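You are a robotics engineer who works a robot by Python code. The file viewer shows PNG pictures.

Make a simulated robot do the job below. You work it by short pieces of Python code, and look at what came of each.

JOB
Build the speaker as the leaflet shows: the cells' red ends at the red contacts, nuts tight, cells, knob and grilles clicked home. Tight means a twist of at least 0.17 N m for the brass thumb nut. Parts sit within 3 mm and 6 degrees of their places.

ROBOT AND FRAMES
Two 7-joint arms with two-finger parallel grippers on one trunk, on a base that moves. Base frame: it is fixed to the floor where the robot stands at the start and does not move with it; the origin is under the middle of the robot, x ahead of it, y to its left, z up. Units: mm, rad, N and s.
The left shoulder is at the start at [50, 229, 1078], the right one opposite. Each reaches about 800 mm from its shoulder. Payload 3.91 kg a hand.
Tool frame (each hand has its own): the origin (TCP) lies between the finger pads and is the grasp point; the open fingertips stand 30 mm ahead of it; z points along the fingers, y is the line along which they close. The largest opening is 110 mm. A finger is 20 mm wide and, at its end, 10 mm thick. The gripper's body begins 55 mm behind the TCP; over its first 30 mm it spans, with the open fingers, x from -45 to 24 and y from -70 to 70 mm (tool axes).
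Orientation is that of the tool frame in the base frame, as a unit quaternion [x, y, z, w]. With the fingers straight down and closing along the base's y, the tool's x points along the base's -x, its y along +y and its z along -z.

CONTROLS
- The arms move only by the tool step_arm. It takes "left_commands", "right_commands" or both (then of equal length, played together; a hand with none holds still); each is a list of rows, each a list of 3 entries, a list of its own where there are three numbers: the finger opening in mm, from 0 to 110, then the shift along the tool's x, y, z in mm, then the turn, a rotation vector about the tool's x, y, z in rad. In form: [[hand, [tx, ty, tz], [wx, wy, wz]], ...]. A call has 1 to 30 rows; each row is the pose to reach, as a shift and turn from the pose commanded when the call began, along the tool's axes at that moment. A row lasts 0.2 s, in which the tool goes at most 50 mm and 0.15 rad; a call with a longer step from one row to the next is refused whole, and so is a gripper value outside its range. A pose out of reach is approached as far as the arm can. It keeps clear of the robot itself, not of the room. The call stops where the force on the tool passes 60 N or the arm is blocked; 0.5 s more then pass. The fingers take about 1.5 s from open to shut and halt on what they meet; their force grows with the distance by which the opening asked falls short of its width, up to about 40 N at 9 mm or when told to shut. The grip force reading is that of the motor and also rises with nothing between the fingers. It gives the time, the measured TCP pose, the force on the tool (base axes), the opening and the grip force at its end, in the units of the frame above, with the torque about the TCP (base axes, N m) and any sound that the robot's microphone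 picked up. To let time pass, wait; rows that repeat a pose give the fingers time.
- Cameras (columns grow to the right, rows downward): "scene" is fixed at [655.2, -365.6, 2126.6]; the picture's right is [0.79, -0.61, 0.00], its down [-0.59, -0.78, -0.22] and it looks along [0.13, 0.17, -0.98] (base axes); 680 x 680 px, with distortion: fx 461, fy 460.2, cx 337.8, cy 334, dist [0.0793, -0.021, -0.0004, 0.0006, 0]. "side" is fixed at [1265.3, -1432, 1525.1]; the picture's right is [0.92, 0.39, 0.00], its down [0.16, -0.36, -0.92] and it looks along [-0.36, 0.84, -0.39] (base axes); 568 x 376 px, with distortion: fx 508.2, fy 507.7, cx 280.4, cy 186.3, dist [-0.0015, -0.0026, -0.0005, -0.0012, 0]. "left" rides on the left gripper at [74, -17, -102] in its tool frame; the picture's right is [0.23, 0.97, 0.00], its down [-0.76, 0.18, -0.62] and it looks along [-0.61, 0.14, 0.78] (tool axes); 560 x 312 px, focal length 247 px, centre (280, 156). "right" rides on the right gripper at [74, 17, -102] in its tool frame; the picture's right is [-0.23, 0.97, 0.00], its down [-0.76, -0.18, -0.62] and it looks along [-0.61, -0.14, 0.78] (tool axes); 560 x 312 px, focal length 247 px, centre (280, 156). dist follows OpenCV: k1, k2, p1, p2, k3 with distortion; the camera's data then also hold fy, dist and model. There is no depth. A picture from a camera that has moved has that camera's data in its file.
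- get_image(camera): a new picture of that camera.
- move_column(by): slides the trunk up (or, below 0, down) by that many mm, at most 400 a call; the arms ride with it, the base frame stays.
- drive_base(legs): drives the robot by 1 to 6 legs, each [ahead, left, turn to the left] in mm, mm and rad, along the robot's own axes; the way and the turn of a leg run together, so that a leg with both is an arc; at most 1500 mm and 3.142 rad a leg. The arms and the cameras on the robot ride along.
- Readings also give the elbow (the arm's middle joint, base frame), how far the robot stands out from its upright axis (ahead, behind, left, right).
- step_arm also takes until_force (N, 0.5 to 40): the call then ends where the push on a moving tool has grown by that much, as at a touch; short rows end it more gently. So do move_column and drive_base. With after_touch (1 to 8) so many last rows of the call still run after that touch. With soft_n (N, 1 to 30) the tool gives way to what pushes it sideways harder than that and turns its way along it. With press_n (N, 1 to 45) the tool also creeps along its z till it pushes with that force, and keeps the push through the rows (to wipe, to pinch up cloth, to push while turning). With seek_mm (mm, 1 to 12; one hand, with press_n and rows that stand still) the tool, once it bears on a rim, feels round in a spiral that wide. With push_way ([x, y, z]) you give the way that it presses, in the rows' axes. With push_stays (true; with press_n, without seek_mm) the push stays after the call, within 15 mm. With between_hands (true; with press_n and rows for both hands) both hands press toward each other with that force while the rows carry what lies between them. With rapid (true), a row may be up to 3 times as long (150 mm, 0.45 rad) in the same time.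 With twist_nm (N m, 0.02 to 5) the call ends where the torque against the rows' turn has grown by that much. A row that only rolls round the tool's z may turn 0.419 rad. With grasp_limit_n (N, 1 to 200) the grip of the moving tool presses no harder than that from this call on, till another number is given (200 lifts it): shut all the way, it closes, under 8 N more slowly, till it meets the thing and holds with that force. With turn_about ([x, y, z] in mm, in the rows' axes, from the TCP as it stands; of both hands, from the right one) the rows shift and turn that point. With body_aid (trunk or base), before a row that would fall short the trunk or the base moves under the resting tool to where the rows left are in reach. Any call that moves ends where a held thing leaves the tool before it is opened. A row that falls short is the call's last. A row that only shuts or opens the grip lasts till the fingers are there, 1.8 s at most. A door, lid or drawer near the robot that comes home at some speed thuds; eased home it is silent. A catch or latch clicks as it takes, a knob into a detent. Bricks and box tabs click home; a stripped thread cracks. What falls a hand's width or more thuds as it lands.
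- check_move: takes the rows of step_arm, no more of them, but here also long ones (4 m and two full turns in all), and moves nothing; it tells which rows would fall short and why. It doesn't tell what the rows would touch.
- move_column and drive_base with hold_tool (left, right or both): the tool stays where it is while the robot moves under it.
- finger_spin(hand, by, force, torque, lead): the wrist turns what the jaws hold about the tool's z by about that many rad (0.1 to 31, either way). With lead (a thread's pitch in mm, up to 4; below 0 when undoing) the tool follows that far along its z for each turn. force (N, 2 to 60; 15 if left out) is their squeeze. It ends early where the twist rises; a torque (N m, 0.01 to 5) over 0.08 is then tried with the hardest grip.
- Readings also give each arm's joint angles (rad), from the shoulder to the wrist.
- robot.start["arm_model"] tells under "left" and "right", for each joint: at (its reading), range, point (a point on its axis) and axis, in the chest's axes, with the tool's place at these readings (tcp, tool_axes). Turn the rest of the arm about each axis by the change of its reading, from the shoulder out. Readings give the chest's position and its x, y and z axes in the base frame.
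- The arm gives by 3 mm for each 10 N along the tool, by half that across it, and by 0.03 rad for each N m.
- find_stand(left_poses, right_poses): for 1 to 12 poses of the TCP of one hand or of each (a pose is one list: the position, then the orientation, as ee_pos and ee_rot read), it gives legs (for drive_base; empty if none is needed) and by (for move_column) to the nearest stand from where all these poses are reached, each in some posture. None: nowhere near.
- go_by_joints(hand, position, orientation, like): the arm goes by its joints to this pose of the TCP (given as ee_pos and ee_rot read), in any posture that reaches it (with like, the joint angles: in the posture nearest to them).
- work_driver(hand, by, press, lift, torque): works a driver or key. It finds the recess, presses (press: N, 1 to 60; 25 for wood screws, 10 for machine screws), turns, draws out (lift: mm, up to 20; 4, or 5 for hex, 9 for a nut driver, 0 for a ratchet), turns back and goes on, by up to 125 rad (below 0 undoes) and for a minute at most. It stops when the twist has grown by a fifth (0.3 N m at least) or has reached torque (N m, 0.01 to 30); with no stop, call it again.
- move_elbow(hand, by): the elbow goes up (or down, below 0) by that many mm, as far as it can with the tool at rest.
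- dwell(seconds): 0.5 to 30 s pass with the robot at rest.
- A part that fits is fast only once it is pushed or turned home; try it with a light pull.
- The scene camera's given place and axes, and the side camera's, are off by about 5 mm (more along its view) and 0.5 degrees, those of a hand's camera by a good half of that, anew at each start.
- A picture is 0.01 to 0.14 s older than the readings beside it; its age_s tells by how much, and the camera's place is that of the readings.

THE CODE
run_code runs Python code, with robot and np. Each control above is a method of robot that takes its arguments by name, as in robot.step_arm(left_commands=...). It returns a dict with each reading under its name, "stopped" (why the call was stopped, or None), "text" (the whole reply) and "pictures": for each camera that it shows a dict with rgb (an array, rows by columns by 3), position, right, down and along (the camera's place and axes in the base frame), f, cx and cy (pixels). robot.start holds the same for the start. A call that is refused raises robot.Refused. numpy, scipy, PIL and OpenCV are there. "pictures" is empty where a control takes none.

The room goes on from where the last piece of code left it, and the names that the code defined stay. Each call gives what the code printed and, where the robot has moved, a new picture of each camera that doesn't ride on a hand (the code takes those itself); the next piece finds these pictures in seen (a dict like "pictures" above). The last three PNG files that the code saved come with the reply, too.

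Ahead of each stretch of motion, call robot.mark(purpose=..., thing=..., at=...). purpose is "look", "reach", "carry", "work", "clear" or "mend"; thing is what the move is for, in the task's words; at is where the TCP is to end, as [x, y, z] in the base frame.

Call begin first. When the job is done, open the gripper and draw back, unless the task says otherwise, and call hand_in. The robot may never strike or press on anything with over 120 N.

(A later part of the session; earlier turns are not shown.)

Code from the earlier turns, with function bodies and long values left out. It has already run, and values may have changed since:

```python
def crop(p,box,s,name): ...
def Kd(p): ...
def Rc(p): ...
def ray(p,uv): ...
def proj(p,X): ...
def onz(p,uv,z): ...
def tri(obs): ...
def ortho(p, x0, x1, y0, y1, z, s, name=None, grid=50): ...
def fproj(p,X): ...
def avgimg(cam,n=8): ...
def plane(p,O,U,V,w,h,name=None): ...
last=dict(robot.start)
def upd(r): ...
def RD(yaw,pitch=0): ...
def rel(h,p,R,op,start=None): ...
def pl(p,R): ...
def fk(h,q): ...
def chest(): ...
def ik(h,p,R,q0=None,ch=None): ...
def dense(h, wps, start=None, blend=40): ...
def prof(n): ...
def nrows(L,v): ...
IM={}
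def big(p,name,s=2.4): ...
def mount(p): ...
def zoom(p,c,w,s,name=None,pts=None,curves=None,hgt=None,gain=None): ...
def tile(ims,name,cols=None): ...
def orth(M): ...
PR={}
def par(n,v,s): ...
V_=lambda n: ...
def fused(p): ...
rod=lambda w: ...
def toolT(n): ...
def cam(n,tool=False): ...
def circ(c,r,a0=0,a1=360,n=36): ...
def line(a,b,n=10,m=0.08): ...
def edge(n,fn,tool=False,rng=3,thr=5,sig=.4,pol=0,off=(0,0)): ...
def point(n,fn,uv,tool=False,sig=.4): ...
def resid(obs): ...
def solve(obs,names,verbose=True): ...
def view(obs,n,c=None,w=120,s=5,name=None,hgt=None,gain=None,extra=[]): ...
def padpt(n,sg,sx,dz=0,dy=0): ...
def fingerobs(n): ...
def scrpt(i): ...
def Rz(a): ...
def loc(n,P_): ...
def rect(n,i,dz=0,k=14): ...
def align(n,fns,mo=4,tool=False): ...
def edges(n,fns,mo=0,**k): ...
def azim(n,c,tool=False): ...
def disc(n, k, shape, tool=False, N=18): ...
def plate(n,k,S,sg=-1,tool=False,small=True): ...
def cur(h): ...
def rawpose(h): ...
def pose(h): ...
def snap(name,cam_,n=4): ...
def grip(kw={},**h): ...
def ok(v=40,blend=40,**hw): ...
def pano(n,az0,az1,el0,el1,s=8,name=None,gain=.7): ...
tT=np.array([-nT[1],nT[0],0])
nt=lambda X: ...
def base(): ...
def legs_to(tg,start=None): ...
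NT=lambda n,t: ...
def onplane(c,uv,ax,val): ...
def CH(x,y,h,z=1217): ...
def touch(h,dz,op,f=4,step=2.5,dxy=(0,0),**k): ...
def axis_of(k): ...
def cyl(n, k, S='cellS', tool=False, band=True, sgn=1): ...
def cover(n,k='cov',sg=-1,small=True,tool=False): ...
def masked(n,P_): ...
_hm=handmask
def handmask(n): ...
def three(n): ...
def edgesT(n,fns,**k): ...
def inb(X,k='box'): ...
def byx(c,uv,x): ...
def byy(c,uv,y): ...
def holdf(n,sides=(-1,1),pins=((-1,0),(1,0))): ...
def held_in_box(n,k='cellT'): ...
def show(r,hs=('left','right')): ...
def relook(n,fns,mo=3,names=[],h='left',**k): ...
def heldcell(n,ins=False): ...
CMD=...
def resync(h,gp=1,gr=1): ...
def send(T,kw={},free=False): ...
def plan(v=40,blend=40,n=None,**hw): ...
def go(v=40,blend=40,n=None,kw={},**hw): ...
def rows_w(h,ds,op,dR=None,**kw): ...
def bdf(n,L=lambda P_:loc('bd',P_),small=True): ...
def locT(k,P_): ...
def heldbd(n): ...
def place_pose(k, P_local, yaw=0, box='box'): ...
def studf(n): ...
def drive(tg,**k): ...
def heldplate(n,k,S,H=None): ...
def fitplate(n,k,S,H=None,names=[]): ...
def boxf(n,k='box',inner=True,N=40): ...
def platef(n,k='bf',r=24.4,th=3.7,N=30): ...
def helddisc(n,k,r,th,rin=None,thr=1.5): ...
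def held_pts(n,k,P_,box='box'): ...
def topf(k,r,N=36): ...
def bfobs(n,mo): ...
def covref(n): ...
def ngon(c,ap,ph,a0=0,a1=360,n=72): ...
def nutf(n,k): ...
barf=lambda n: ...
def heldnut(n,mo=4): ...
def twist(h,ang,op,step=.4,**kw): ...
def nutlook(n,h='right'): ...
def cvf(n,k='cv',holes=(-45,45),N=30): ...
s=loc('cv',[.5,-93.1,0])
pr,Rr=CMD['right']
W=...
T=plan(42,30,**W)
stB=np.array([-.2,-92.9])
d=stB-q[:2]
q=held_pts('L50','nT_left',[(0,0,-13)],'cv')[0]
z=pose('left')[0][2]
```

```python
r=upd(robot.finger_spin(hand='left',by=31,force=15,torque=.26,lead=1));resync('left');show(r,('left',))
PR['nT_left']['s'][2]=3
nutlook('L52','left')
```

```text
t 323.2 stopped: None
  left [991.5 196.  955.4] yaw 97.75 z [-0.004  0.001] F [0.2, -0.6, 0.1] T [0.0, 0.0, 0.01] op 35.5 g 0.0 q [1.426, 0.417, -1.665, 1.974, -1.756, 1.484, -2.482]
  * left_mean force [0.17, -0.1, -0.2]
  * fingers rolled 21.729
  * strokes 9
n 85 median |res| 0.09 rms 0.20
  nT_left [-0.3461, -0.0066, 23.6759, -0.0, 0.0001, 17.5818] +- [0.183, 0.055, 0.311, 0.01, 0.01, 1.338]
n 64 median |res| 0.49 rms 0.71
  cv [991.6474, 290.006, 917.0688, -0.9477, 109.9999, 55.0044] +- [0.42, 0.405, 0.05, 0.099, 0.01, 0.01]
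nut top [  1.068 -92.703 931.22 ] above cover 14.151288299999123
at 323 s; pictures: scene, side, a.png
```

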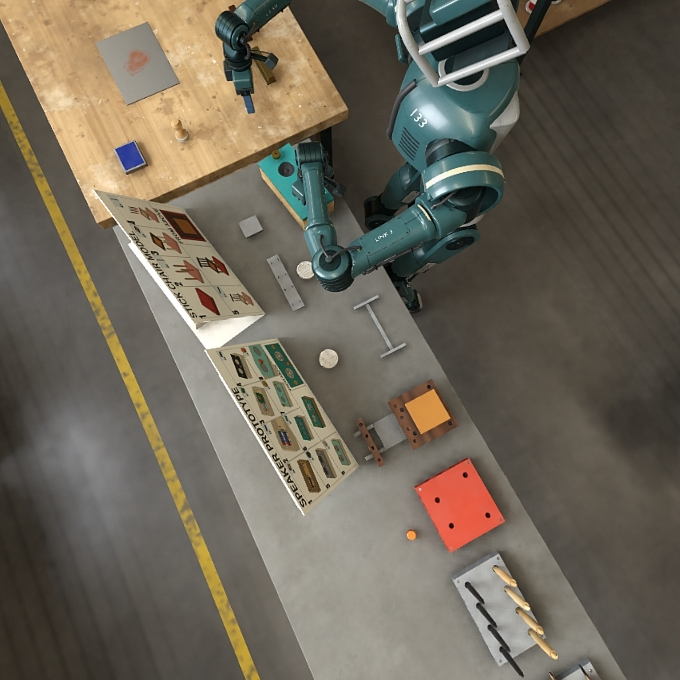

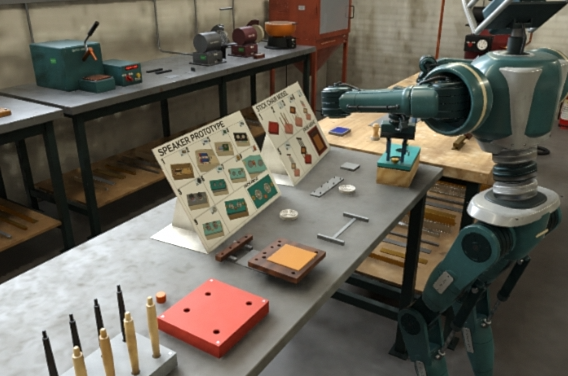

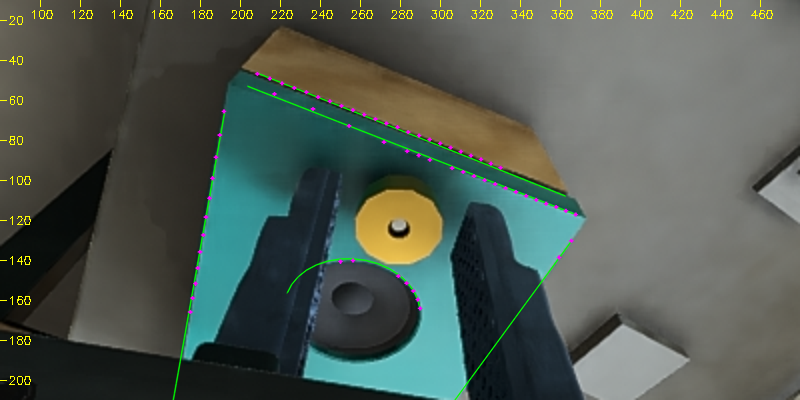

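```python
r=upd(robot.finger_spin(hand='left',by=20,force=15,torque=.26,lead=1));resync('left');show(r,('left',))
nutlook('L53','left')
```

```text
t 350.5 stopped: the twist at the wrist rose to the torque asked for
  left [991.8 195.9 955.4] yaw -79.71 z [-0.007  0.005] F [-0.4, -0.7, -0.4] T [0.02, -0.01, -0.02] op 36.3 g 0.0 q [1.204, 0.414, -1.435, 1.979, -1.895, 1.684, 0.654]
  * left_mean force [0.25, 0.04, 0.14]
  * fingers rolled 4.119
  * strokes 5
n 83 median |res| 0.14 rms 0.32
  nT_left [-0.2268, 0.1179, 23.9559, 0.0001, 0.0002, 21.9034] +- [0.179, 0.057, 0.305, 0.01, 0.01, 1.425]
n 30 median |res| 0.13 rms 0.26
  cv [991.1735, 289.2938, 917.0723, -0.1898, 109.9993, 55.0046] +- [0.431, 0.429, 0.05, 0.135, 0.01, 0.01]
nut top [  0.944 -93.342 930.618] above cover 13.546079881403898
at 351 s; pictures: scene, side, a.png
```

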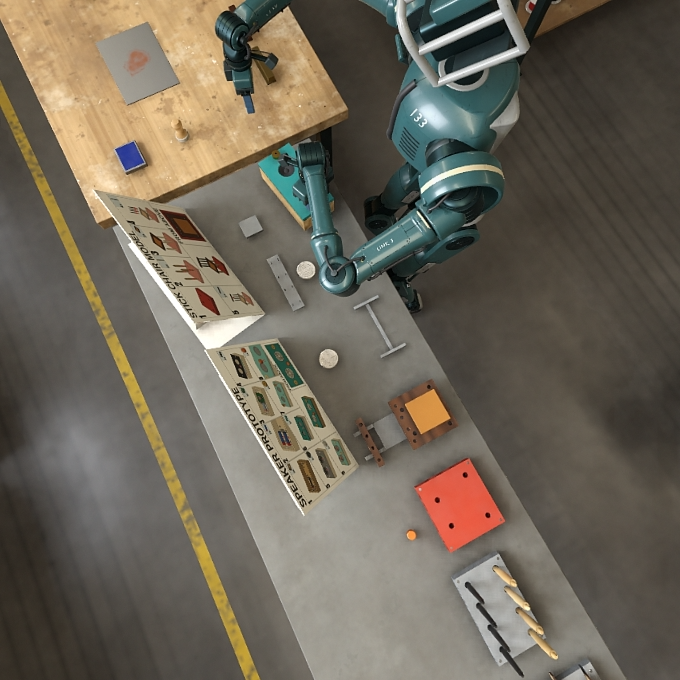

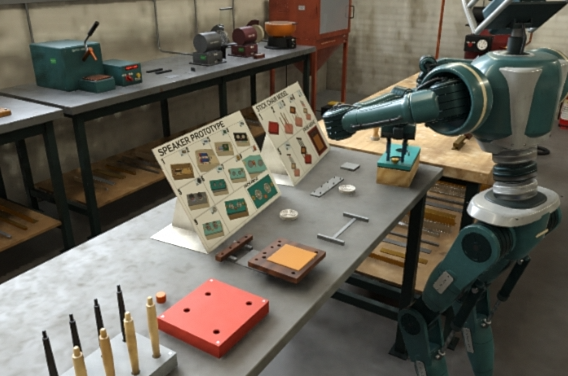

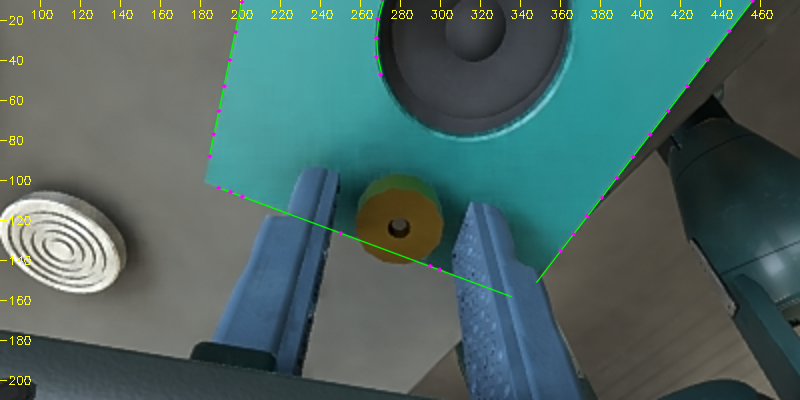

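```python
k=tri([(cam('R4'),(493,31)),(cam('S1'),(411.5,535.3)),(cam('D1'),(161,295.3))]);print(k)
par('knob',k[0],4)
par('g2',[863.4,75.1,851.3],[3,3,1]);PR['grS']['v']=np.array([27,4.])
E=sum([edges(n,[lambda n=n:circ(V_('g2'),27,azim(n,V_('g2'))-90,azim(n,V_('g2'))+90,20)],3,rng=1.5) for n in('L17','L49','L53','L31')],[]);solve(E,['g2'])
CMD['left'][1]=RD(280.3);p,R=CMD['left']
robot.mark(purpose='clear',thing='second thumb nut',at=[960,130,1000])
go(v=35,blend=20,left=[(p+[0,0,40],R,36),([950,120,1000],RD(262),40)])
robot.mark(purpose='reach',thing='knob (left hand) and grille (right hand)',at=[k[0][0],k[0][1],876])
b,h=base();r=drive([(b-312*tT[:2],np.degrees(h))])
a,g=V_('knob'),V_('g2')
W=dict(left=[([790,-560,990],RD(205),40),([a[0],a[1],960],RD(185),40),([a[0],a[1],905],RD(185),40)],right=[([g[0]+10,g[1]+10,990],RD(150),68),([g[0],g[1],903],RD(150),68)])
if not r['stopped'] and ok(v=42,blend=50,**W):
    go(v=42,blend=50,**W)
    snap('L54','left',6);snap('R17','right',6)
    tile([zoom(IM[n],(280,100),150,4,gain=.9) for n in('L54','R17')],'a.png')
```

```text
(array([ 653.036, -669.655,  851.36 ]), [1.1568510253736415, 2.138037533505518, 1.505186325842445])
n 68 median |res| 0.26 rms 0.38
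  g2 [864.0471, 75.6307, 851.6612] +- [0.061, 0.065, 0.072]
t 352.6 stopped: None
  left [ 951.2  120.7 1000.4] yaw -98.01 z [-0.007  0.008] F [0.3, 0.1, -0.2] T [0.02, -0.04, -0.01] op 40.3 g 0.0 q [1.269, 0.707, -1.344, 2.162, -1.756, 1.714, 0.227]
[[-108.48, 292.53, 0.0]]
t 355.9 stopped: None
  left [ 899.4 -185.9  999.4] yaw -97.98 z [-0.006  0.005] F [0.5, -0.1, 0.1] T [-0.05, -0.01, -0.02] op 40.3 g 0.0 q [1.269, 0.707, -1.346, 2.162, -1.756, 1.714, 0.23]
  right [ 967.9  231.3 1005.4] yaw 149.85 z [-0.006 -0.004] F [-0.3, 0.3, 0.1] T [0.01, -0.02, -0.02] op 68.4 g 0.1 q [1.382, 0.864, -1.375, 1.585, -1.689, 1.618, -2.433]
base [1269.4 -255.9] 149.96586751889868 nt [1294.  -41.    0.] [1269.4, -255.9, 1218.8]
18 rows; every row is in reach
t 359.9 stopped: None
  left [ 653.2 -671.8  905.3] yaw -174.67 z [-0.005  0.002] F [-0.4, -0.1, 0.2] T [0.01, 0.0, 0.03] op 40.3 g 0.1 q [1.0, 1.539, -1.415, 1.161, -1.412, 1.178, -2.936]
  right [863.5  72.5 904.6] yaw 149.87 z [-0.007 -0.003] F [-0.2, -0.1, 0.8] T [-0.01, 0.04, 0.01] op 68.4 g 0.1 q [1.26, 0.36, -1.491, 1.339, -1.848, 1.468, -2.159]
at 360 s; pictures: scene, side, a.png
```

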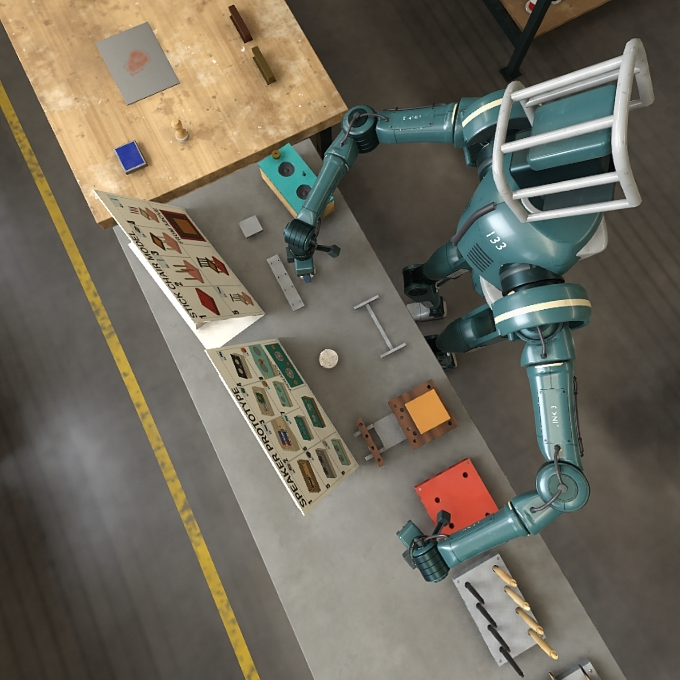

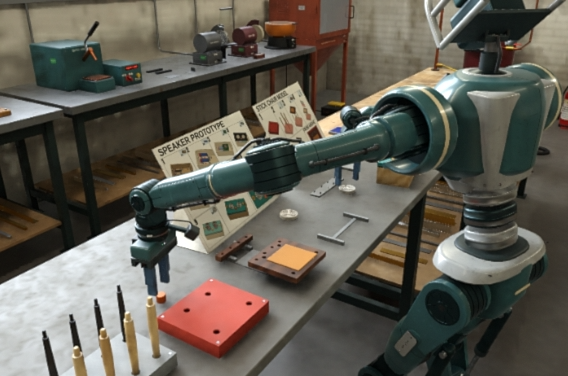

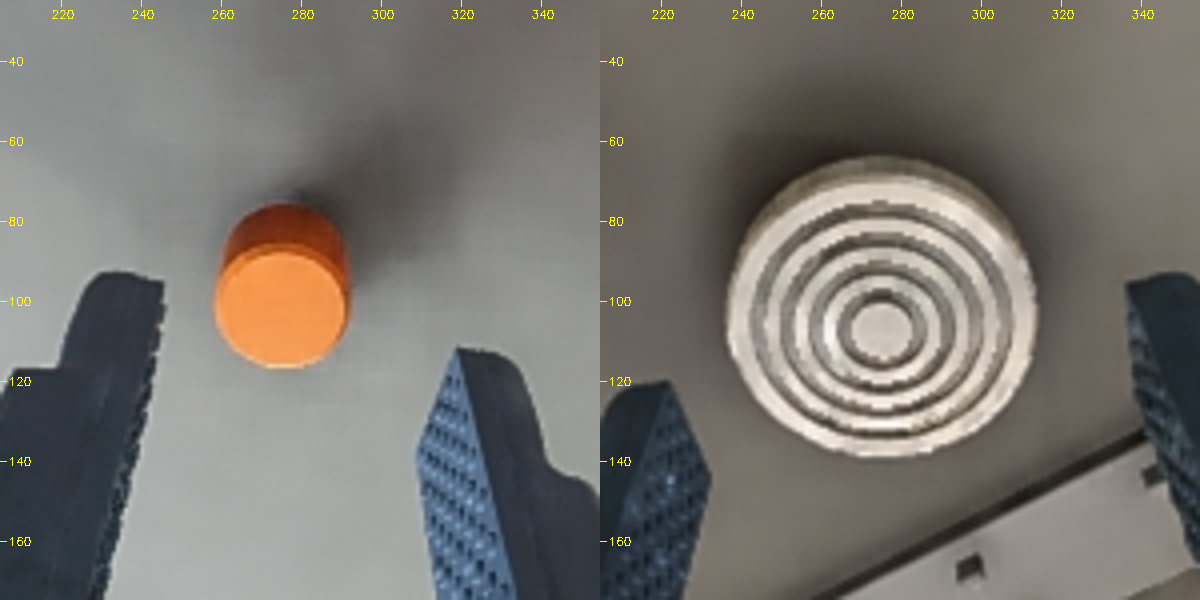

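```python
par('knob',[653.5,-669.5,856],[4,4,2]);par('knS',[11,16],[1,3])
def knobf(n,k='knob'):
    a=azim(n,V_(k));return [lambda:circ(V_(k)-[0,0,.5],V_('knS')[0]-.3,a-85,a+85,16),lambda:circ([*V_(k)[:2],840.2],V_('knS')[0]-.2,a+100,a+260,16)]
for it in range(3):
    E=sum([edges(n,knobf(n),4 if it<2 else 0,rng=3 if it==0 else 1.5) for n in('L54','R4','L28')],[]);solve(E,['knob','knS','p_L54','p_R4'],it==2)
par('g2',[864,75.6,851.6],[3,3,.5]);par('grS',[27,7.5],[.1,2])
for it in range(2):
    E2=edges('R17',disc('R17','g2','grS'),4,rng=2);solve(E2,['g2','grS'],it)
tile([view(E,'L54',None,60,6),view(E2,'R17',None,90,4)],'a.png')
resync('left',.6,.4);resync('right',.6,.4);a,g=V_('knob'),V_('g2')
go(v=12,left=[([a[0],a[1],875],RD(190),36)],right=[([g[0],g[1],875.6],RD(150),66)])
par('kT',[0,0,19,0,0,0],[4,4,1.5,.01,.01,.01]);par('gT_right',[0,0,24,0,0,0],[4,4,2,.01,.01,.01]);par('gT_left',[0,0,24,0,0,0],[4,4,2,.01,.01,.01])
def heldround(n,k,r,th,mo=5,ch=0):
    IM[n].pop('held',None);IM[n].pop('mask',None);L=lambda P_:locT(k,P_);a=13 if IM[n]['cam']=='left' else -13
    fs=[lambda:L(circ([0,0,-ch],r-.6*ch,100+a,260+a,24)),lambda:L(circ([0,0,-th],r-.4*ch,-78+a,78+a,24))]
    for it in range(3):
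        E=edges(n,fs,mo if it<2 else 0,tool=True,rng=2 if it<2 else 1.5,thr=4);solve(E,[k],it==2)
    IM[n].pop('mask');masked(n,L(np.r_[circ([0,0,0],r),circ([0,0,-th],r)]));return E
KH=V_('knob')[2]-840.2;KR=V_('knS')[0];GH=V_('grS')[1]
snap('L55','left',6);snap('R18','right',6)
E=heldround('L55','kT',KR,KH,ch=.5)+heldround('R18','gT_right',27,GH)
tile([view(E,n,(280,115),130,4) for n in('L55','R18')],'b.png')
```

```text
n 75 median |res| 0.13 rms 0.28
  knob [650.6796, -669.3677, 856.7836] +- [0.187, 0.169, 0.303]
  knS [11.2143, 16.0] +- [0.091, 3.0]
n 35 median |res| 0.14 rms 0.35
  g2 [863.6993, 76.1204, 851.5295] +- [0.209, 0.2, 0.417]
  grS [26.9816, 7.7564] +- [0.078, 0.674]
t 361.0 stopped: None
  left [ 652.8 -668.7  874.7] yaw -169.99 z [-0.004  0.006] F [0.0, -0.4, 1.1] T [0.02, -0.01, -0.01] op 36.3 g 0.0 q [0.949, 1.491, -1.443, 1.112, -1.377, 1.107, -2.871]
  right [862.9  76.  878.2] yaw 149.82 z [-0.006 -0.004] F [-0.7, 0.2, 0.0] T [0.03, -0.02, -0.03] op 65.5 g 0.1 q [1.222, 0.347, -1.51, 1.286, -1.869, 1.417, -2.187]
n 44 median |res| 0.10 rms 0.33
  kT [-0.3426, 0.5208, 18.7486, -0.0002, 0.0001, -0.0] +- [0.202, 0.072, 0.352, 0.01, 0.01, 0.01]
n 46 median |res| 0.13 rms 0.35
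  gT_right [1.517, -1.0313, 26.5199, 0.0, -0.0001, -0.0] +- [0.114, 0.071, 0.209, 0.01, 0.01, 0.01]
at 361 s; pictures: scene, side, a.png, b.png
```

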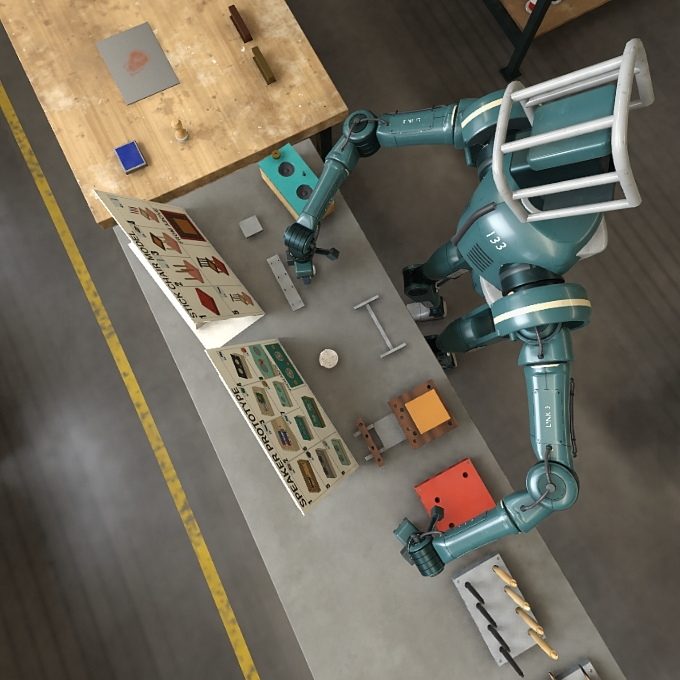

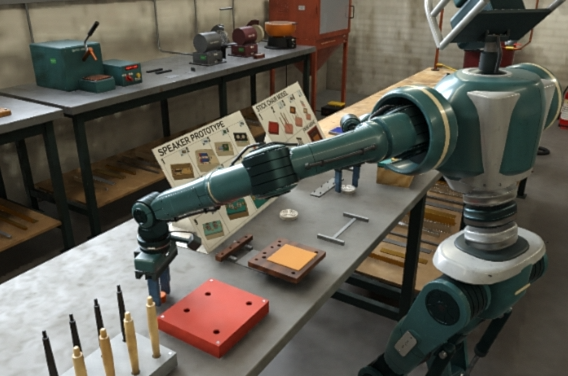

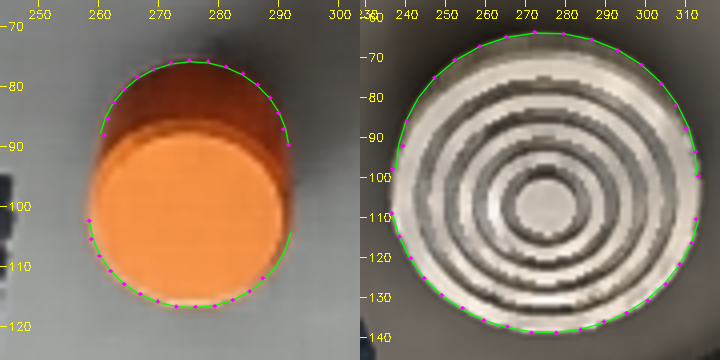

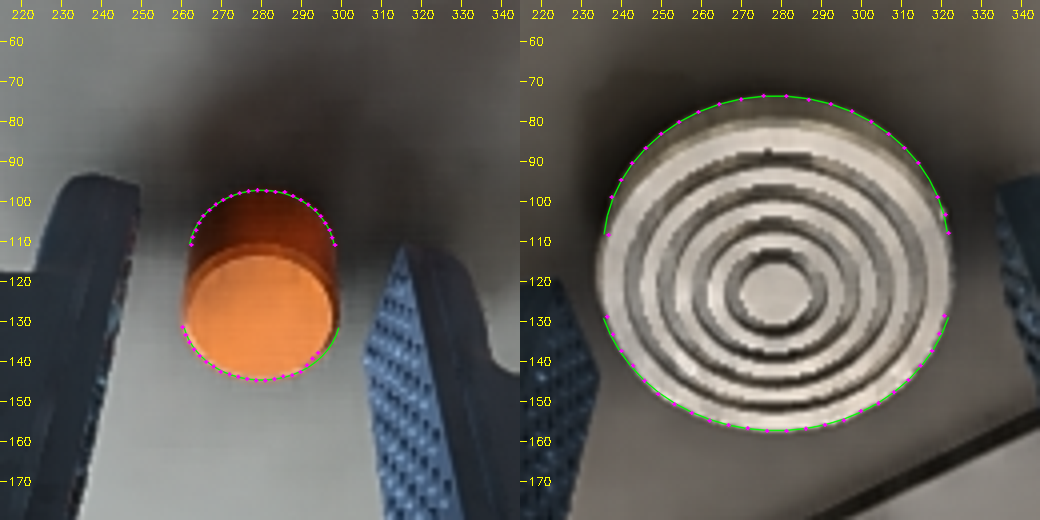

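```python
pl_,Rl=CMD['left'];pr,Rr=CMD['right'];d=Rr.apply([1.4,-.9,2.7])
send({'left':[(pl_,Rl,o) for o in(36,8,8,8,8)],'right':[(pr+d,Rr,o) for o in(66,40,40,40,40)]})
if min(last['left_grip_force'],last['right_grip_force'])<35: grip(left=8,right=40)
snap('L56','left',6);snap('R19','right',6)
heldround('L56','kT',11,KH,ch=.5);heldround('R19','gT_right',27,GH)
sh=loc('cv',[29.6,.8,0]);back=np.r_[312*tT[:2],0]
pl_,Rl=CMD['left'];pr,Rr=CMD['right']
W=dict(left=[(pl_+[0,0,90],Rl,8),([830,-380,995],RD(190),8),([*(sh-back)[:2],1003],RD(180),8)],right=[(pr+[0,0,105],Rr,40),([955,255,1005],RD(150),40)])
T=plan(45,50,**W);print(min(np.linalg.norm(a[0]-b[0]) for a,b in zip(T['left'],T['right'])))
robot.mark(purpose='carry',thing='knob',at=[sh[0],sh[1],953])
if ok(v=45,blend=50,**W):
    r=go(v=45,blend=50,**W)
    if not r['stopped']:
        b,h=base();r=drive([(b+back[:2],np.degrees(h))])
        snap('L57','left',8);heldround('L57','kT',11,KH,ch=.5)
        zoom(IM['L57'],(280,90),400,3,'a.png',hgt=180)
```

```text
t 362.5 stopped: None
  left [ 653.4 -668.3  873.5] yaw -170.09 z [-0.004  0.006] F [0.0, 0.8, -0.7] T [0.01, -0.02, 0.0] op 21.0 g 39.7 q [0.948, 1.489, -1.443, 1.112, -1.377, 1.105, -2.873]
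  right [864.5  75.2 875.1] yaw 149.78 z [0.    0.004] F [0.3, -0.3, 0.1] T [0.01, -0.02, -0.01] op 52.1 g 39.8 q [1.22, 0.346, -1.517, 1.29, -1.876, 1.419, -2.18]
  * left_mean force [0.18, 0.0, 0.16]
  * right_mean force [0.03, 0.16, -0.19]
n 30 median |res| 0.10 rms 0.28
  kT [0.4016, -0.1034, 16.7199, 0.0, 0.0, -0.0] +- [0.234, 0.12, 0.425, 0.01, 0.01, 0.01]
n 40 median |res| 0.13 rms 0.25
  gT_right [-0.8029, -0.0766, 23.3877, -0.0002, -0.0001, 0.0] +- [0.12, 0.077, 0.214, 0.01, 0.01, 0.01]
272.98859911028563
22 rows; every row is in reach
t 367.3 stopped: None
  left [ 970.8  -18.6 1004.2] yaw -179.92 z [0.001 0.005] F [-0.8, 0.9, -1.1] T [0.01, -0.01, 0.01] op 21.0 g 40.1 q [1.363, 0.105, -1.435, 1.691, -1.766, 1.702, -1.058]
  right [ 953.8  254.9 1006.3] yaw 149.81 z [0.    0.003] F [0.2, 0.0, 0.3] T [-0.02, 0.01, 0.01] op 52.1 g 40.5 q [1.401, 0.82, -1.384, 1.454, -1.696, 1.618, -2.52]
[[108.93, -292.37, 0.0]]
t 370.6 stopped: None
  left [1022.6  293.5 1004.4] yaw 179.89 z [0.    0.007] F [0.3, 0.3, -0.4] T [0.03, 0.05, 0.01] op 21.0 g 39.8 q [1.363, 0.105, -1.435, 1.693, -1.768, 1.702, -1.058]
  right [1006.4  566.9 1006.4] yaw 149.64 z [-0.001  0.004] F [0.2, 0.2, -0.1] T [-0.03, 0.01, 0.03] op 52.1 g 40.4 q [1.401, 0.82, -1.384, 1.454, -1.696, 1.618, -2.519]
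base [1320.7   54.2] 149.79388115893533 nt [1293.  274.    0.] [1320.7, 54.2, 1218.4]
n 30 median |res| 0.08 rms 0.28
  kT [-0.4364, 0.0272, 18.1943, 0.0, -0.0, 0.0] +- [0.236, 0.114, 0.426, 0.01, 0.01, 0.01]
at 371 s; pictures: scene, side, a.png
```

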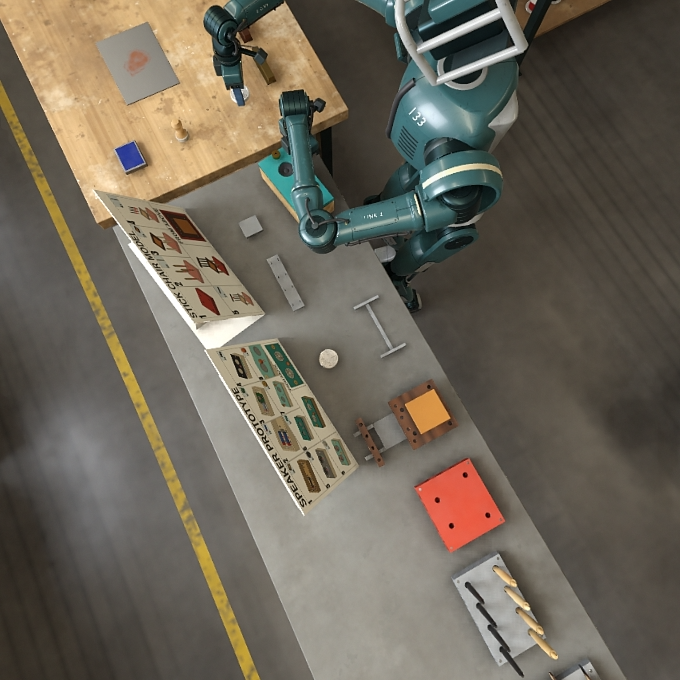

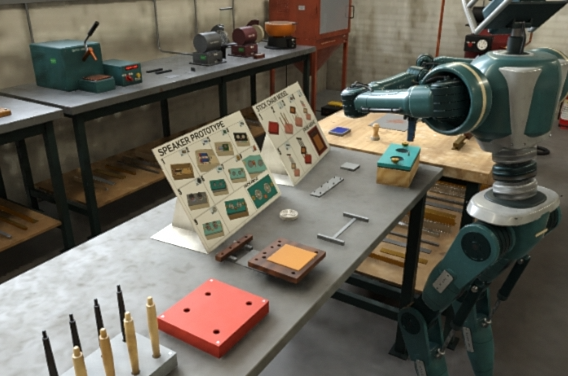

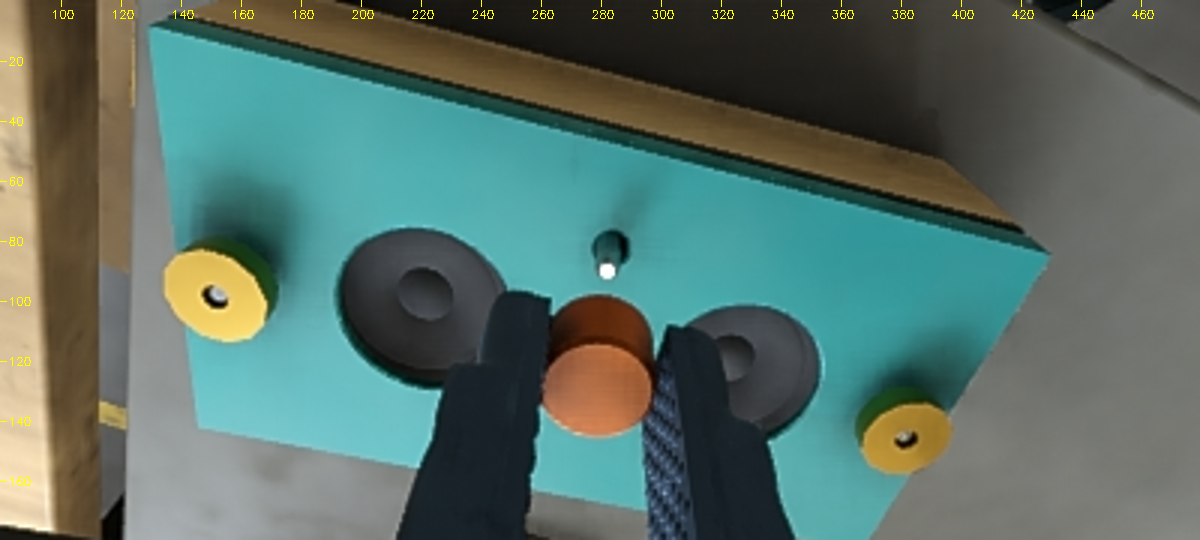

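```python
PR['kT']['m'][2]=17.3;PR['kT']['s'][2]=.1;heldround('L57','kT',11,KH,ch=.5)
def cvfit(n,mo=6):
    PR['cv']['m']=V_('cv').copy();PR['cv']['s']=np.array([2,2,.3,1.5,.01,.01])
    for it in range(3):
        E=edges(n,cvf(n),mo if it==0 else 0,rng=2.5 if it<2 else 1.5);solve(E,['cv','p_'+n],it==2)
    return E
E=cvfit('L57')
par('nA',loc('cv',[0,94.5,13]),[1,1,3]);par('nB',loc('cv',[0,-93.5,13]),[1,1,3]);par('shaft',loc('cv',[29.6,.5,14.3]),[2,2,.1])
for it in range(3):
    E2=sum([edges('L57',[lambda k=k,r_=r_:circ(V_(k),r_,n=25 if r_>3 else 11)],3,rng=1.5,thr=8) for k,r_ in(('nA',12.3),('nB',12.3),('shaft',1.9))],[]);solve(E2,['nA','nB','shaft'],0)
for k in('nA','nB','shaft'):print(k,inb(V_(k),'cv')-[0,0,V_('cv')[2]])
shl=inb(V_('shaft'),'cv')
view(E+E2,'L57',(280,90),330,3,'a.png',hgt=180)
resync('left',.7,.6);s=V_('shaft');tg=np.array([s[0]-.1,s[1],s[2]+33.7+3.5])
go(v=11,blend=8,left=[(tg+[0,0,14],RD(180),8),(tg,RD(180),8)])
snap('L58','left',8);heldround('L58','kT',11,KH,ch=.5);E=relook('L58',cvf,mo=3,thr=5)
q=held_pts('L58','kT',[(0,0,-KH)],'cv')[0];print(q,shl-q)
```

```text
n 30 median |res| 0.13 rms 0.30
  kT [0.0087, -0.0998, 17.328, 0.0, -0.0001, 0.0] +- [0.078, 0.101, 0.098, 0.01, 0.01, 0.01]
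n 129 median |res| 0.17 rms 0.28
  cv [991.1992, 290.8608, 917.0204, -0.1308, 109.9989, 55.0072] +- [0.4, 0.413, 0.242, 0.064, 0.01, 0.01]
nA [-0.107 94.703 13.834]
nB [  0.216 -93.499  13.069]
shaft [29.869  1.214 14.299]
t 372.1 stopped: None
  left [1020.5  291.2  969.5] yaw 179.78 z [0.    0.006] F [-0.5, -0.4, 0.6] T [0.04, -0.01, -0.02] op 21.0 g 39.7 q [1.312, 0.12, -1.487, 1.686, -1.824, 1.644, -1.073]
n 30 median |res| 0.20 rms 0.35
  kT [0.089, -0.1964, 17.2781, -0.0, 0.0001, 0.0] +- [0.081, 0.101, 0.098, 0.01, 0.01, 0.01]
n 140 median |res| 0.17 rms 0.33
  p_L58 [0.5309, 0.1922, 0.0531, 0.0009, 0.001, 0.0019] +- [0.051, 0.11, 0.067, 0.001, 0.001, 0.0]
[ 29.291   1.037 935.826] [ 0.578  0.177 -4.507]
at 372 s; pictures: scene, side, a.png
```

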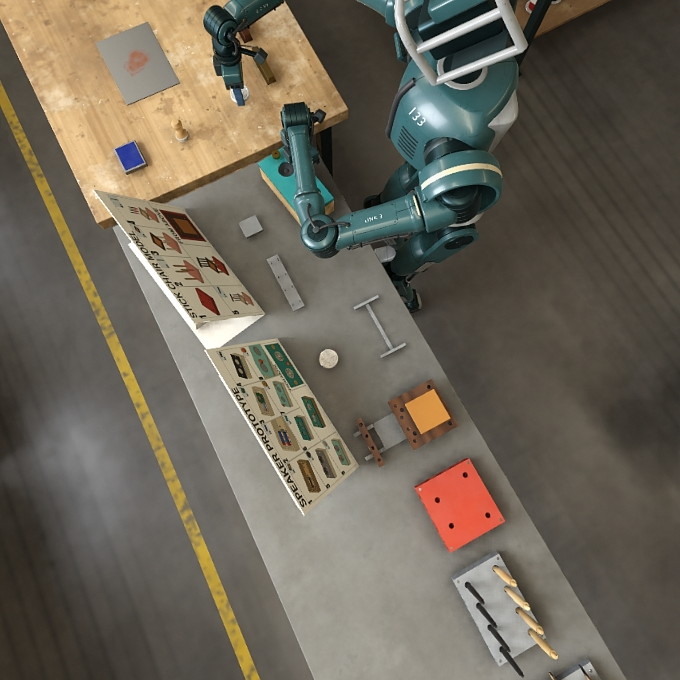

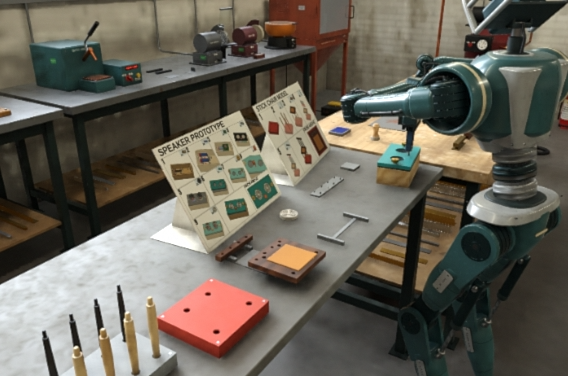

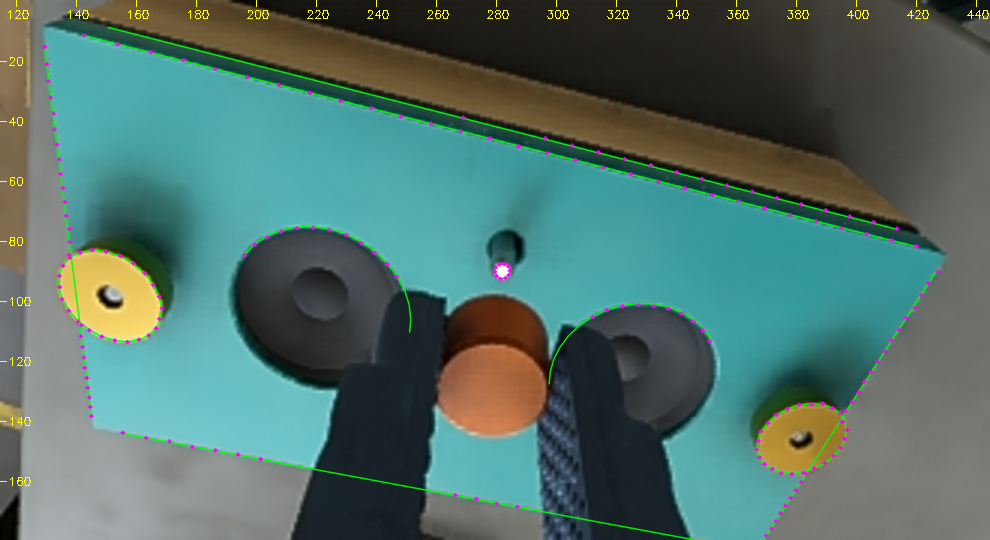

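```python
r=rows_w('left',[(.5,.15,-z) for z in(1,2.5,4,5.5,7,9,11,13,15,17,19)],8,until_force=4)
snap('L59','left',8);heldround('L59','kT',11,KH,ch=.5);E=relook('L59',cvf,mo=3,thr=5)
q=held_pts('L59','kT',[(0,0,-KH)],'cv')[0];print(q,shl-q)
```

```text
t 374.8 stopped: stopped in row 11 (left hand): the force on the tool changed by as much as was asked; the commanded pose now lies on the row's line, as far along as the tool got
  left [1021.2  291.1  955.2] yaw 179.89 z [-0.002  0.007] F [0.3, 0.3, 0.9] T [0.03, 0.02, 0.03] op 21.0 g 39.9 q [1.292, 0.119, -1.511, 1.676, -1.848, 1.62, -1.075]
  * heard snap
n 30 median |res| 0.11 rms 0.35
  kT [0.1838, -0.0847, 17.2687, -0.0001, 0.0001, 0.0] +- [0.079, 0.103, 0.098, 0.01, 0.01, 0.01]
n 121 median |res| 0.27 rms 0.43
  p_L59 [0.7266, 0.5805, 0.1587, -0.0, 0.0007, 0.0002] +- [0.046, 0.111, 0.063, 0.001, 0.001, 0.0]
[ 30.621   1.365 921.7  ] [-0.752 -0.151  9.62 ]
at 375 s; pictures: scene, side
```

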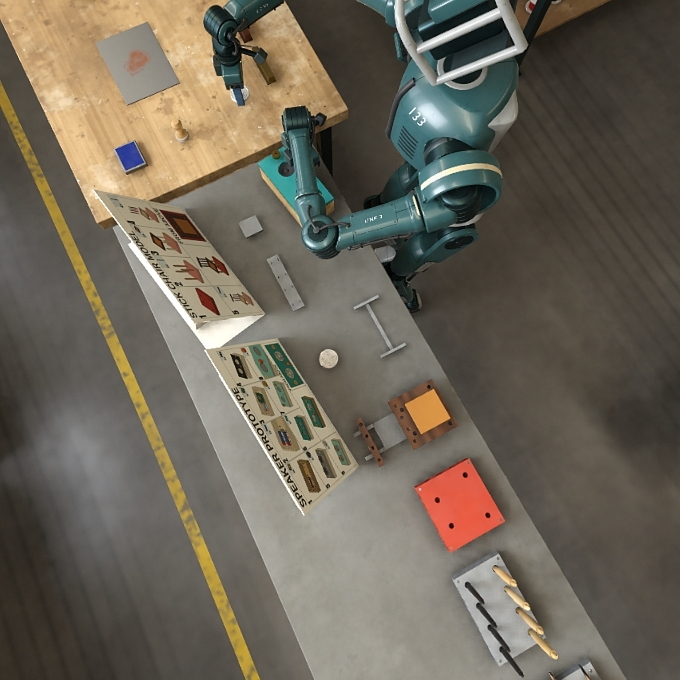

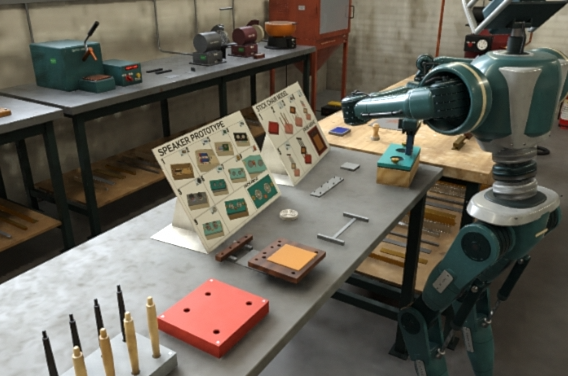

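```python
robot.mark(purpose='work',thing='knob',at=[1021.2,291.5,954.5])
r=rows_w('left',[(0,0,-z) for z in(1.5,3,4.5,6,7.5,9)],8,until_force=12)
snap('L60','left',8);heldround('L60','kT',11,KH,ch=.5);E=relook('L60',cvf,mo=3,thr=5)
q=held_pts('L60','kT',[(0,0,-KH)],'cv')[0];print(q,shl-q)
g=tri([(cam('L7'),(447.5,105.5)),(cam('S1'),(328,358)),(cam('L35'),(154,125))]);print(g)
par('g1',[g[0][0],g[0][1],851.5],[4,4,.5])
for it in range(2):
    E=sum([edges(n,disc(n,'g1','grS'),3,rng=1.5) for n in('L35','L27','L36')],[]);solve(E,['g1'],it)
```

```text
t 376.4 stopped: stopped in row 6 (left hand): the force on the tool changed by as much as was asked; the commanded pose now lies on the row's line, as far along as the tool got
  left [1021.8  291.6  955.1] yaw 179.90 z [-0.003  0.004] F [-0.2, -1.0, 0.1] T [0.01, -0.05, 0.01] op 21.0 g 40.3 q [1.293, 0.115, -1.513, 1.674, -1.847, 1.621, -1.072]
n 30 median |res| 0.25 rms 0.44
  kT [0.1552, -0.1093, 17.2356, -0.0, 0.0002, 0.0] +- [0.082, 0.107, 0.098, 0.01, 0.01, 0.01]
n 117 median |res| 0.24 rms 0.39
  p_L60 [0.7597, 0.6987, 0.1432, 0.0002, 0.0007, 0.0007] +- [0.046, 0.11, 0.063, 0.001, 0.001, 0.0]
[ 31.198   1.565 921.709] [-1.329 -0.351  9.611]
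(array([ 757.694, -175.236,  852.252]), [1.3049644450040676, 0.674522599519678, 1.8635039898439643])
n 42 median |res| 0.16 rms 0.74
  g1 [757.4518, -176.0592, 850.7523] +- [0.333, 0.101, 0.361]
at 376 s; pictures: scene, side
```

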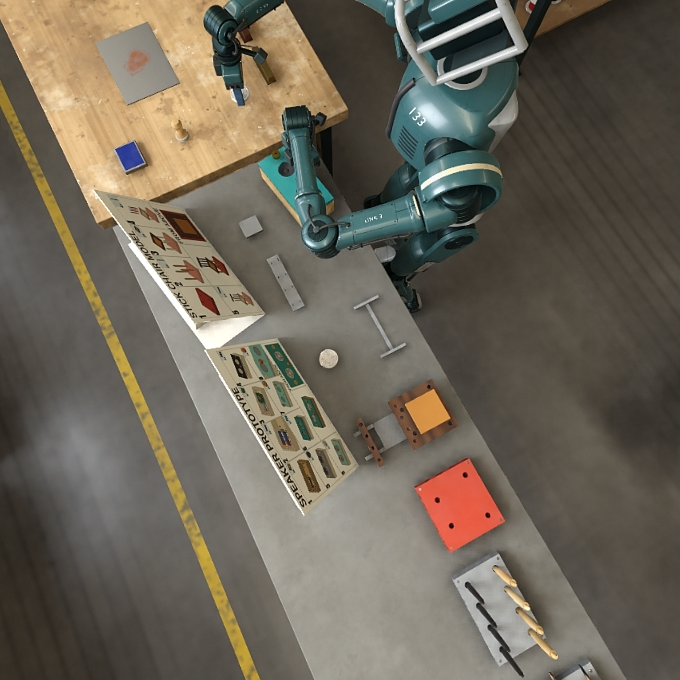

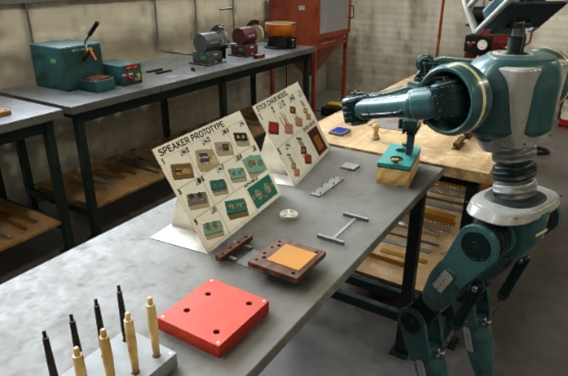

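```python
robot.mark(purpose='clear',thing='knob',at=[1021,291,995])
grip(left=34)
pl_,Rl=CMD['left'];g=V_('g1');hole=loc('cv',[0,45,0]);resync('right',.5,.4)
W=dict(left=[(pl_+[0,0,40],Rl,34),([870,20,985],RD(215),66),([g[0],g[1],935],RD(250),66),([g[0],g[1],895],RD(250),66)],right=[([1000,470,1006],RD(130),40),([hole[0],hole[1],995],RD(110),40),([hole[0],hole[1],958],RD(110),40)])
T=plan(38,25,**W);print([round(np.linalg.norm(a[0]-b[0])) for a,b in zip(T['left'],T['right'])])
if ok(v=38,blend=25,**W):
    robot.mark(purpose='carry',thing='first grille',at=[hole[0],hole[1],948])
    go(v=38,blend=25,**W)
    snap('R20','right',8);ET=heldround('R20','gT_right',27,GH);E=cvfit('R20')
    q=held_pts('R20','gT_right',[(0,0,-11.5)],'cv')[0];print(q)
    snap('L61','left',6)
    for it in range(2):E2=edges('L61',disc('L61','g1','grS'),4,rng=2);solve(E2,['g1'],it)
    view(E+ET,'R20',(280,100),400,3,'a.png',hgt=200)
```

```text
t 377.0 stopped: None
  left [1022.5  292.6  954.6] yaw 179.99 z [-0.003  0.004] F [0.3, 0.1, -0.4] T [0.03, 0.01, -0.01] op 33.4 g 0.0 q [1.293, 0.112, -1.513, 1.67, -1.847, 1.621, -1.072]
  * left_mean force [0.24, -0.34, 0.34]
[275, 266, 270, 288, 307, 326, 346, 366, 386, 405, 424, 443, 463, 482, 502, 525, 554, 565, 566, 566]
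20 rows; every row is in reach
t 381.4 stopped: None
  left [ 758.6 -175.1  895.7] yaw -109.94 z [-0.    -0.005] F [-0.3, 0.1, 0.3] T [0.01, 0.02, -0.02] op 65.6 g 0.0 q [0.991, 1.468, -1.368, 1.719, -1.691, 1.213, -1.124]
  right [989.  337.4 957.9] yaw 110.03 z [ 0.002 -0.003] F [0.6, -0.4, -0.6] T [-0.02, -0.02, 0.01] op 52.1 g 39.7 q [1.279, 0.494, -1.442, 1.785, -1.82, 1.613, -1.178]
n 40 median |res| 0.12 rms 0.22
  gT_right [-0.631, -0.0285, 23.0911, -0.0001, -0.0001, 0.0] +- [0.119, 0.076, 0.209, 0.01, 0.01, 0.01]
n 45 median |res| 0.03 rms 0.16
  cv [990.7201, 291.0061, 917.0278, -0.1553, 109.9986, 55.0078] +- [0.404, 0.409, 0.246, 0.136, 0.01, 0.01]
[ -2.181  46.796 923.34 ]
n 35 median |res| 0.13 rms 0.51
  g1 [757.1964, -175.5279, 851.3203] +- [0.077, 0.127, 0.237]
at 381 s; pictures: scene, side, a.png
```

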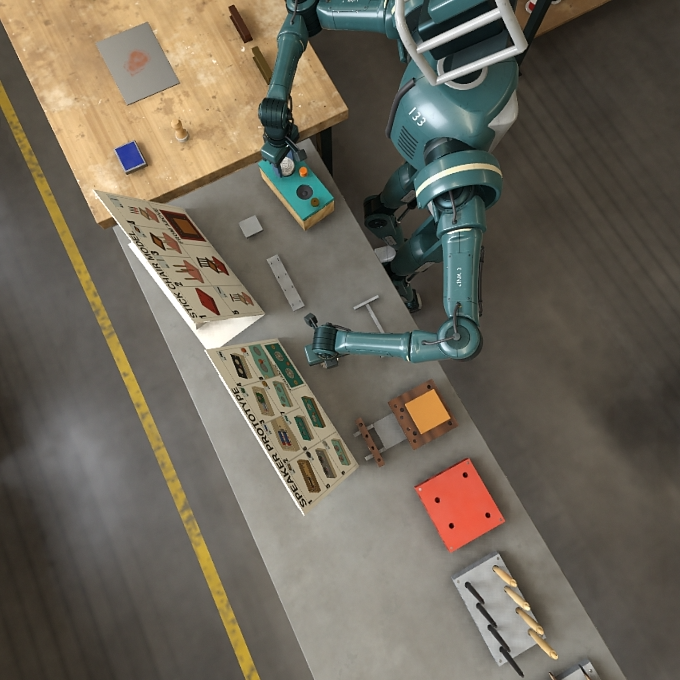

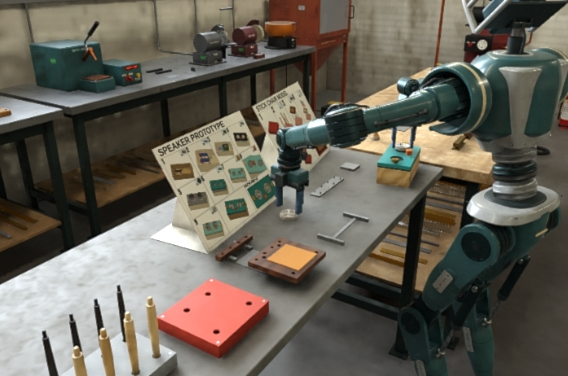

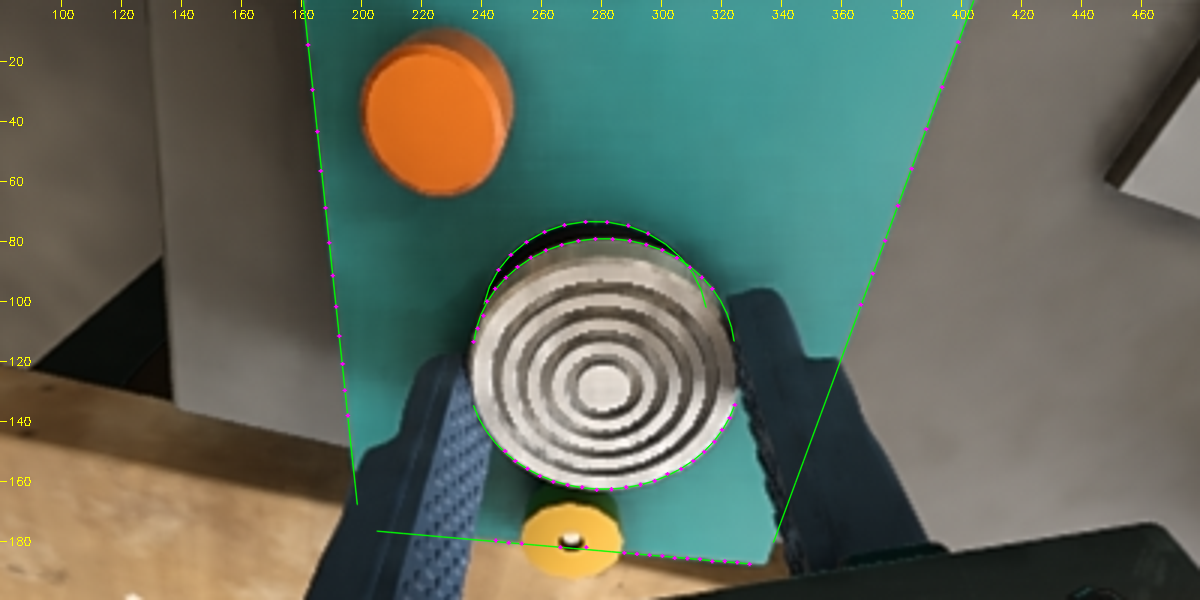

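```python
pl_,Rl=CMD['left'];pr,Rr=CMD['right'];g=V_('g1');dl=np.array([g[0],g[1],875.3])-pose('left')[0];dr=np.array([1.9,-1.5,-4])
send({'left':[(pl_+dl*u,Rl,66) for u in(.2,.55,.85,1)],'right':[(pr+dr*u,Rr,40) for u in(.2,.55,.85,1)]})
snap('R21','right',8);ET=heldround('R21','gT_right',27,GH);E=relook('R21',lambda n:cvf(n,holes=()),mo=3,thr=5)
q=held_pts('R21','gT_right',[(0,0,-11.5)],'cv')[0];print(q)
snap('L62','left',6);heldround('L62','gT_left',27,GH);
```

```text
t 382.5 stopped: None
  left [ 758.  -176.4  874.2] yaw -109.96 z [-0.    -0.004] F [0.4, -0.4, -0.2] T [0.0, -0.03, -0.01] op 65.6 g 0.0 q [0.956, 1.44, -1.386, 1.682, -1.705, 1.161, -1.129]
  right [992.7 335.9 954.1] yaw 109.90 z [ 0.001 -0.004] F [-0.2, -0.5, 0.5] T [0.02, -0.03, 0.03] op 52.1 g 40.2 q [1.271, 0.499, -1.445, 1.796, -1.827, 1.606, -1.169]
n 40 median |res| 0.13 rms 0.22
  gT_right [-0.8806, -0.0628, 23.3767, -0.0001, 0.0, 0.0] +- [0.123, 0.076, 0.211, 0.01, 0.01, 0.01]
n 31 median |res| 0.11 rms 0.21
  p_R21 [-0.4621, 0.5583, 0.0455, 0.0005, 0.0, -0.0001] +- [0.077, 0.204, 0.129, 0.001, 0.001, 0.001]
[  0.825  45.81  919.504]
n 48 median |res| 0.13 rms 0.31
  gT_left [0.1892, 0.1761, 23.744, -0.0, -0.0, -0.0] +- [0.097, 0.061, 0.177, 0.01, 0.01, 0.01]
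at 383 s; pictures: scene, side
```

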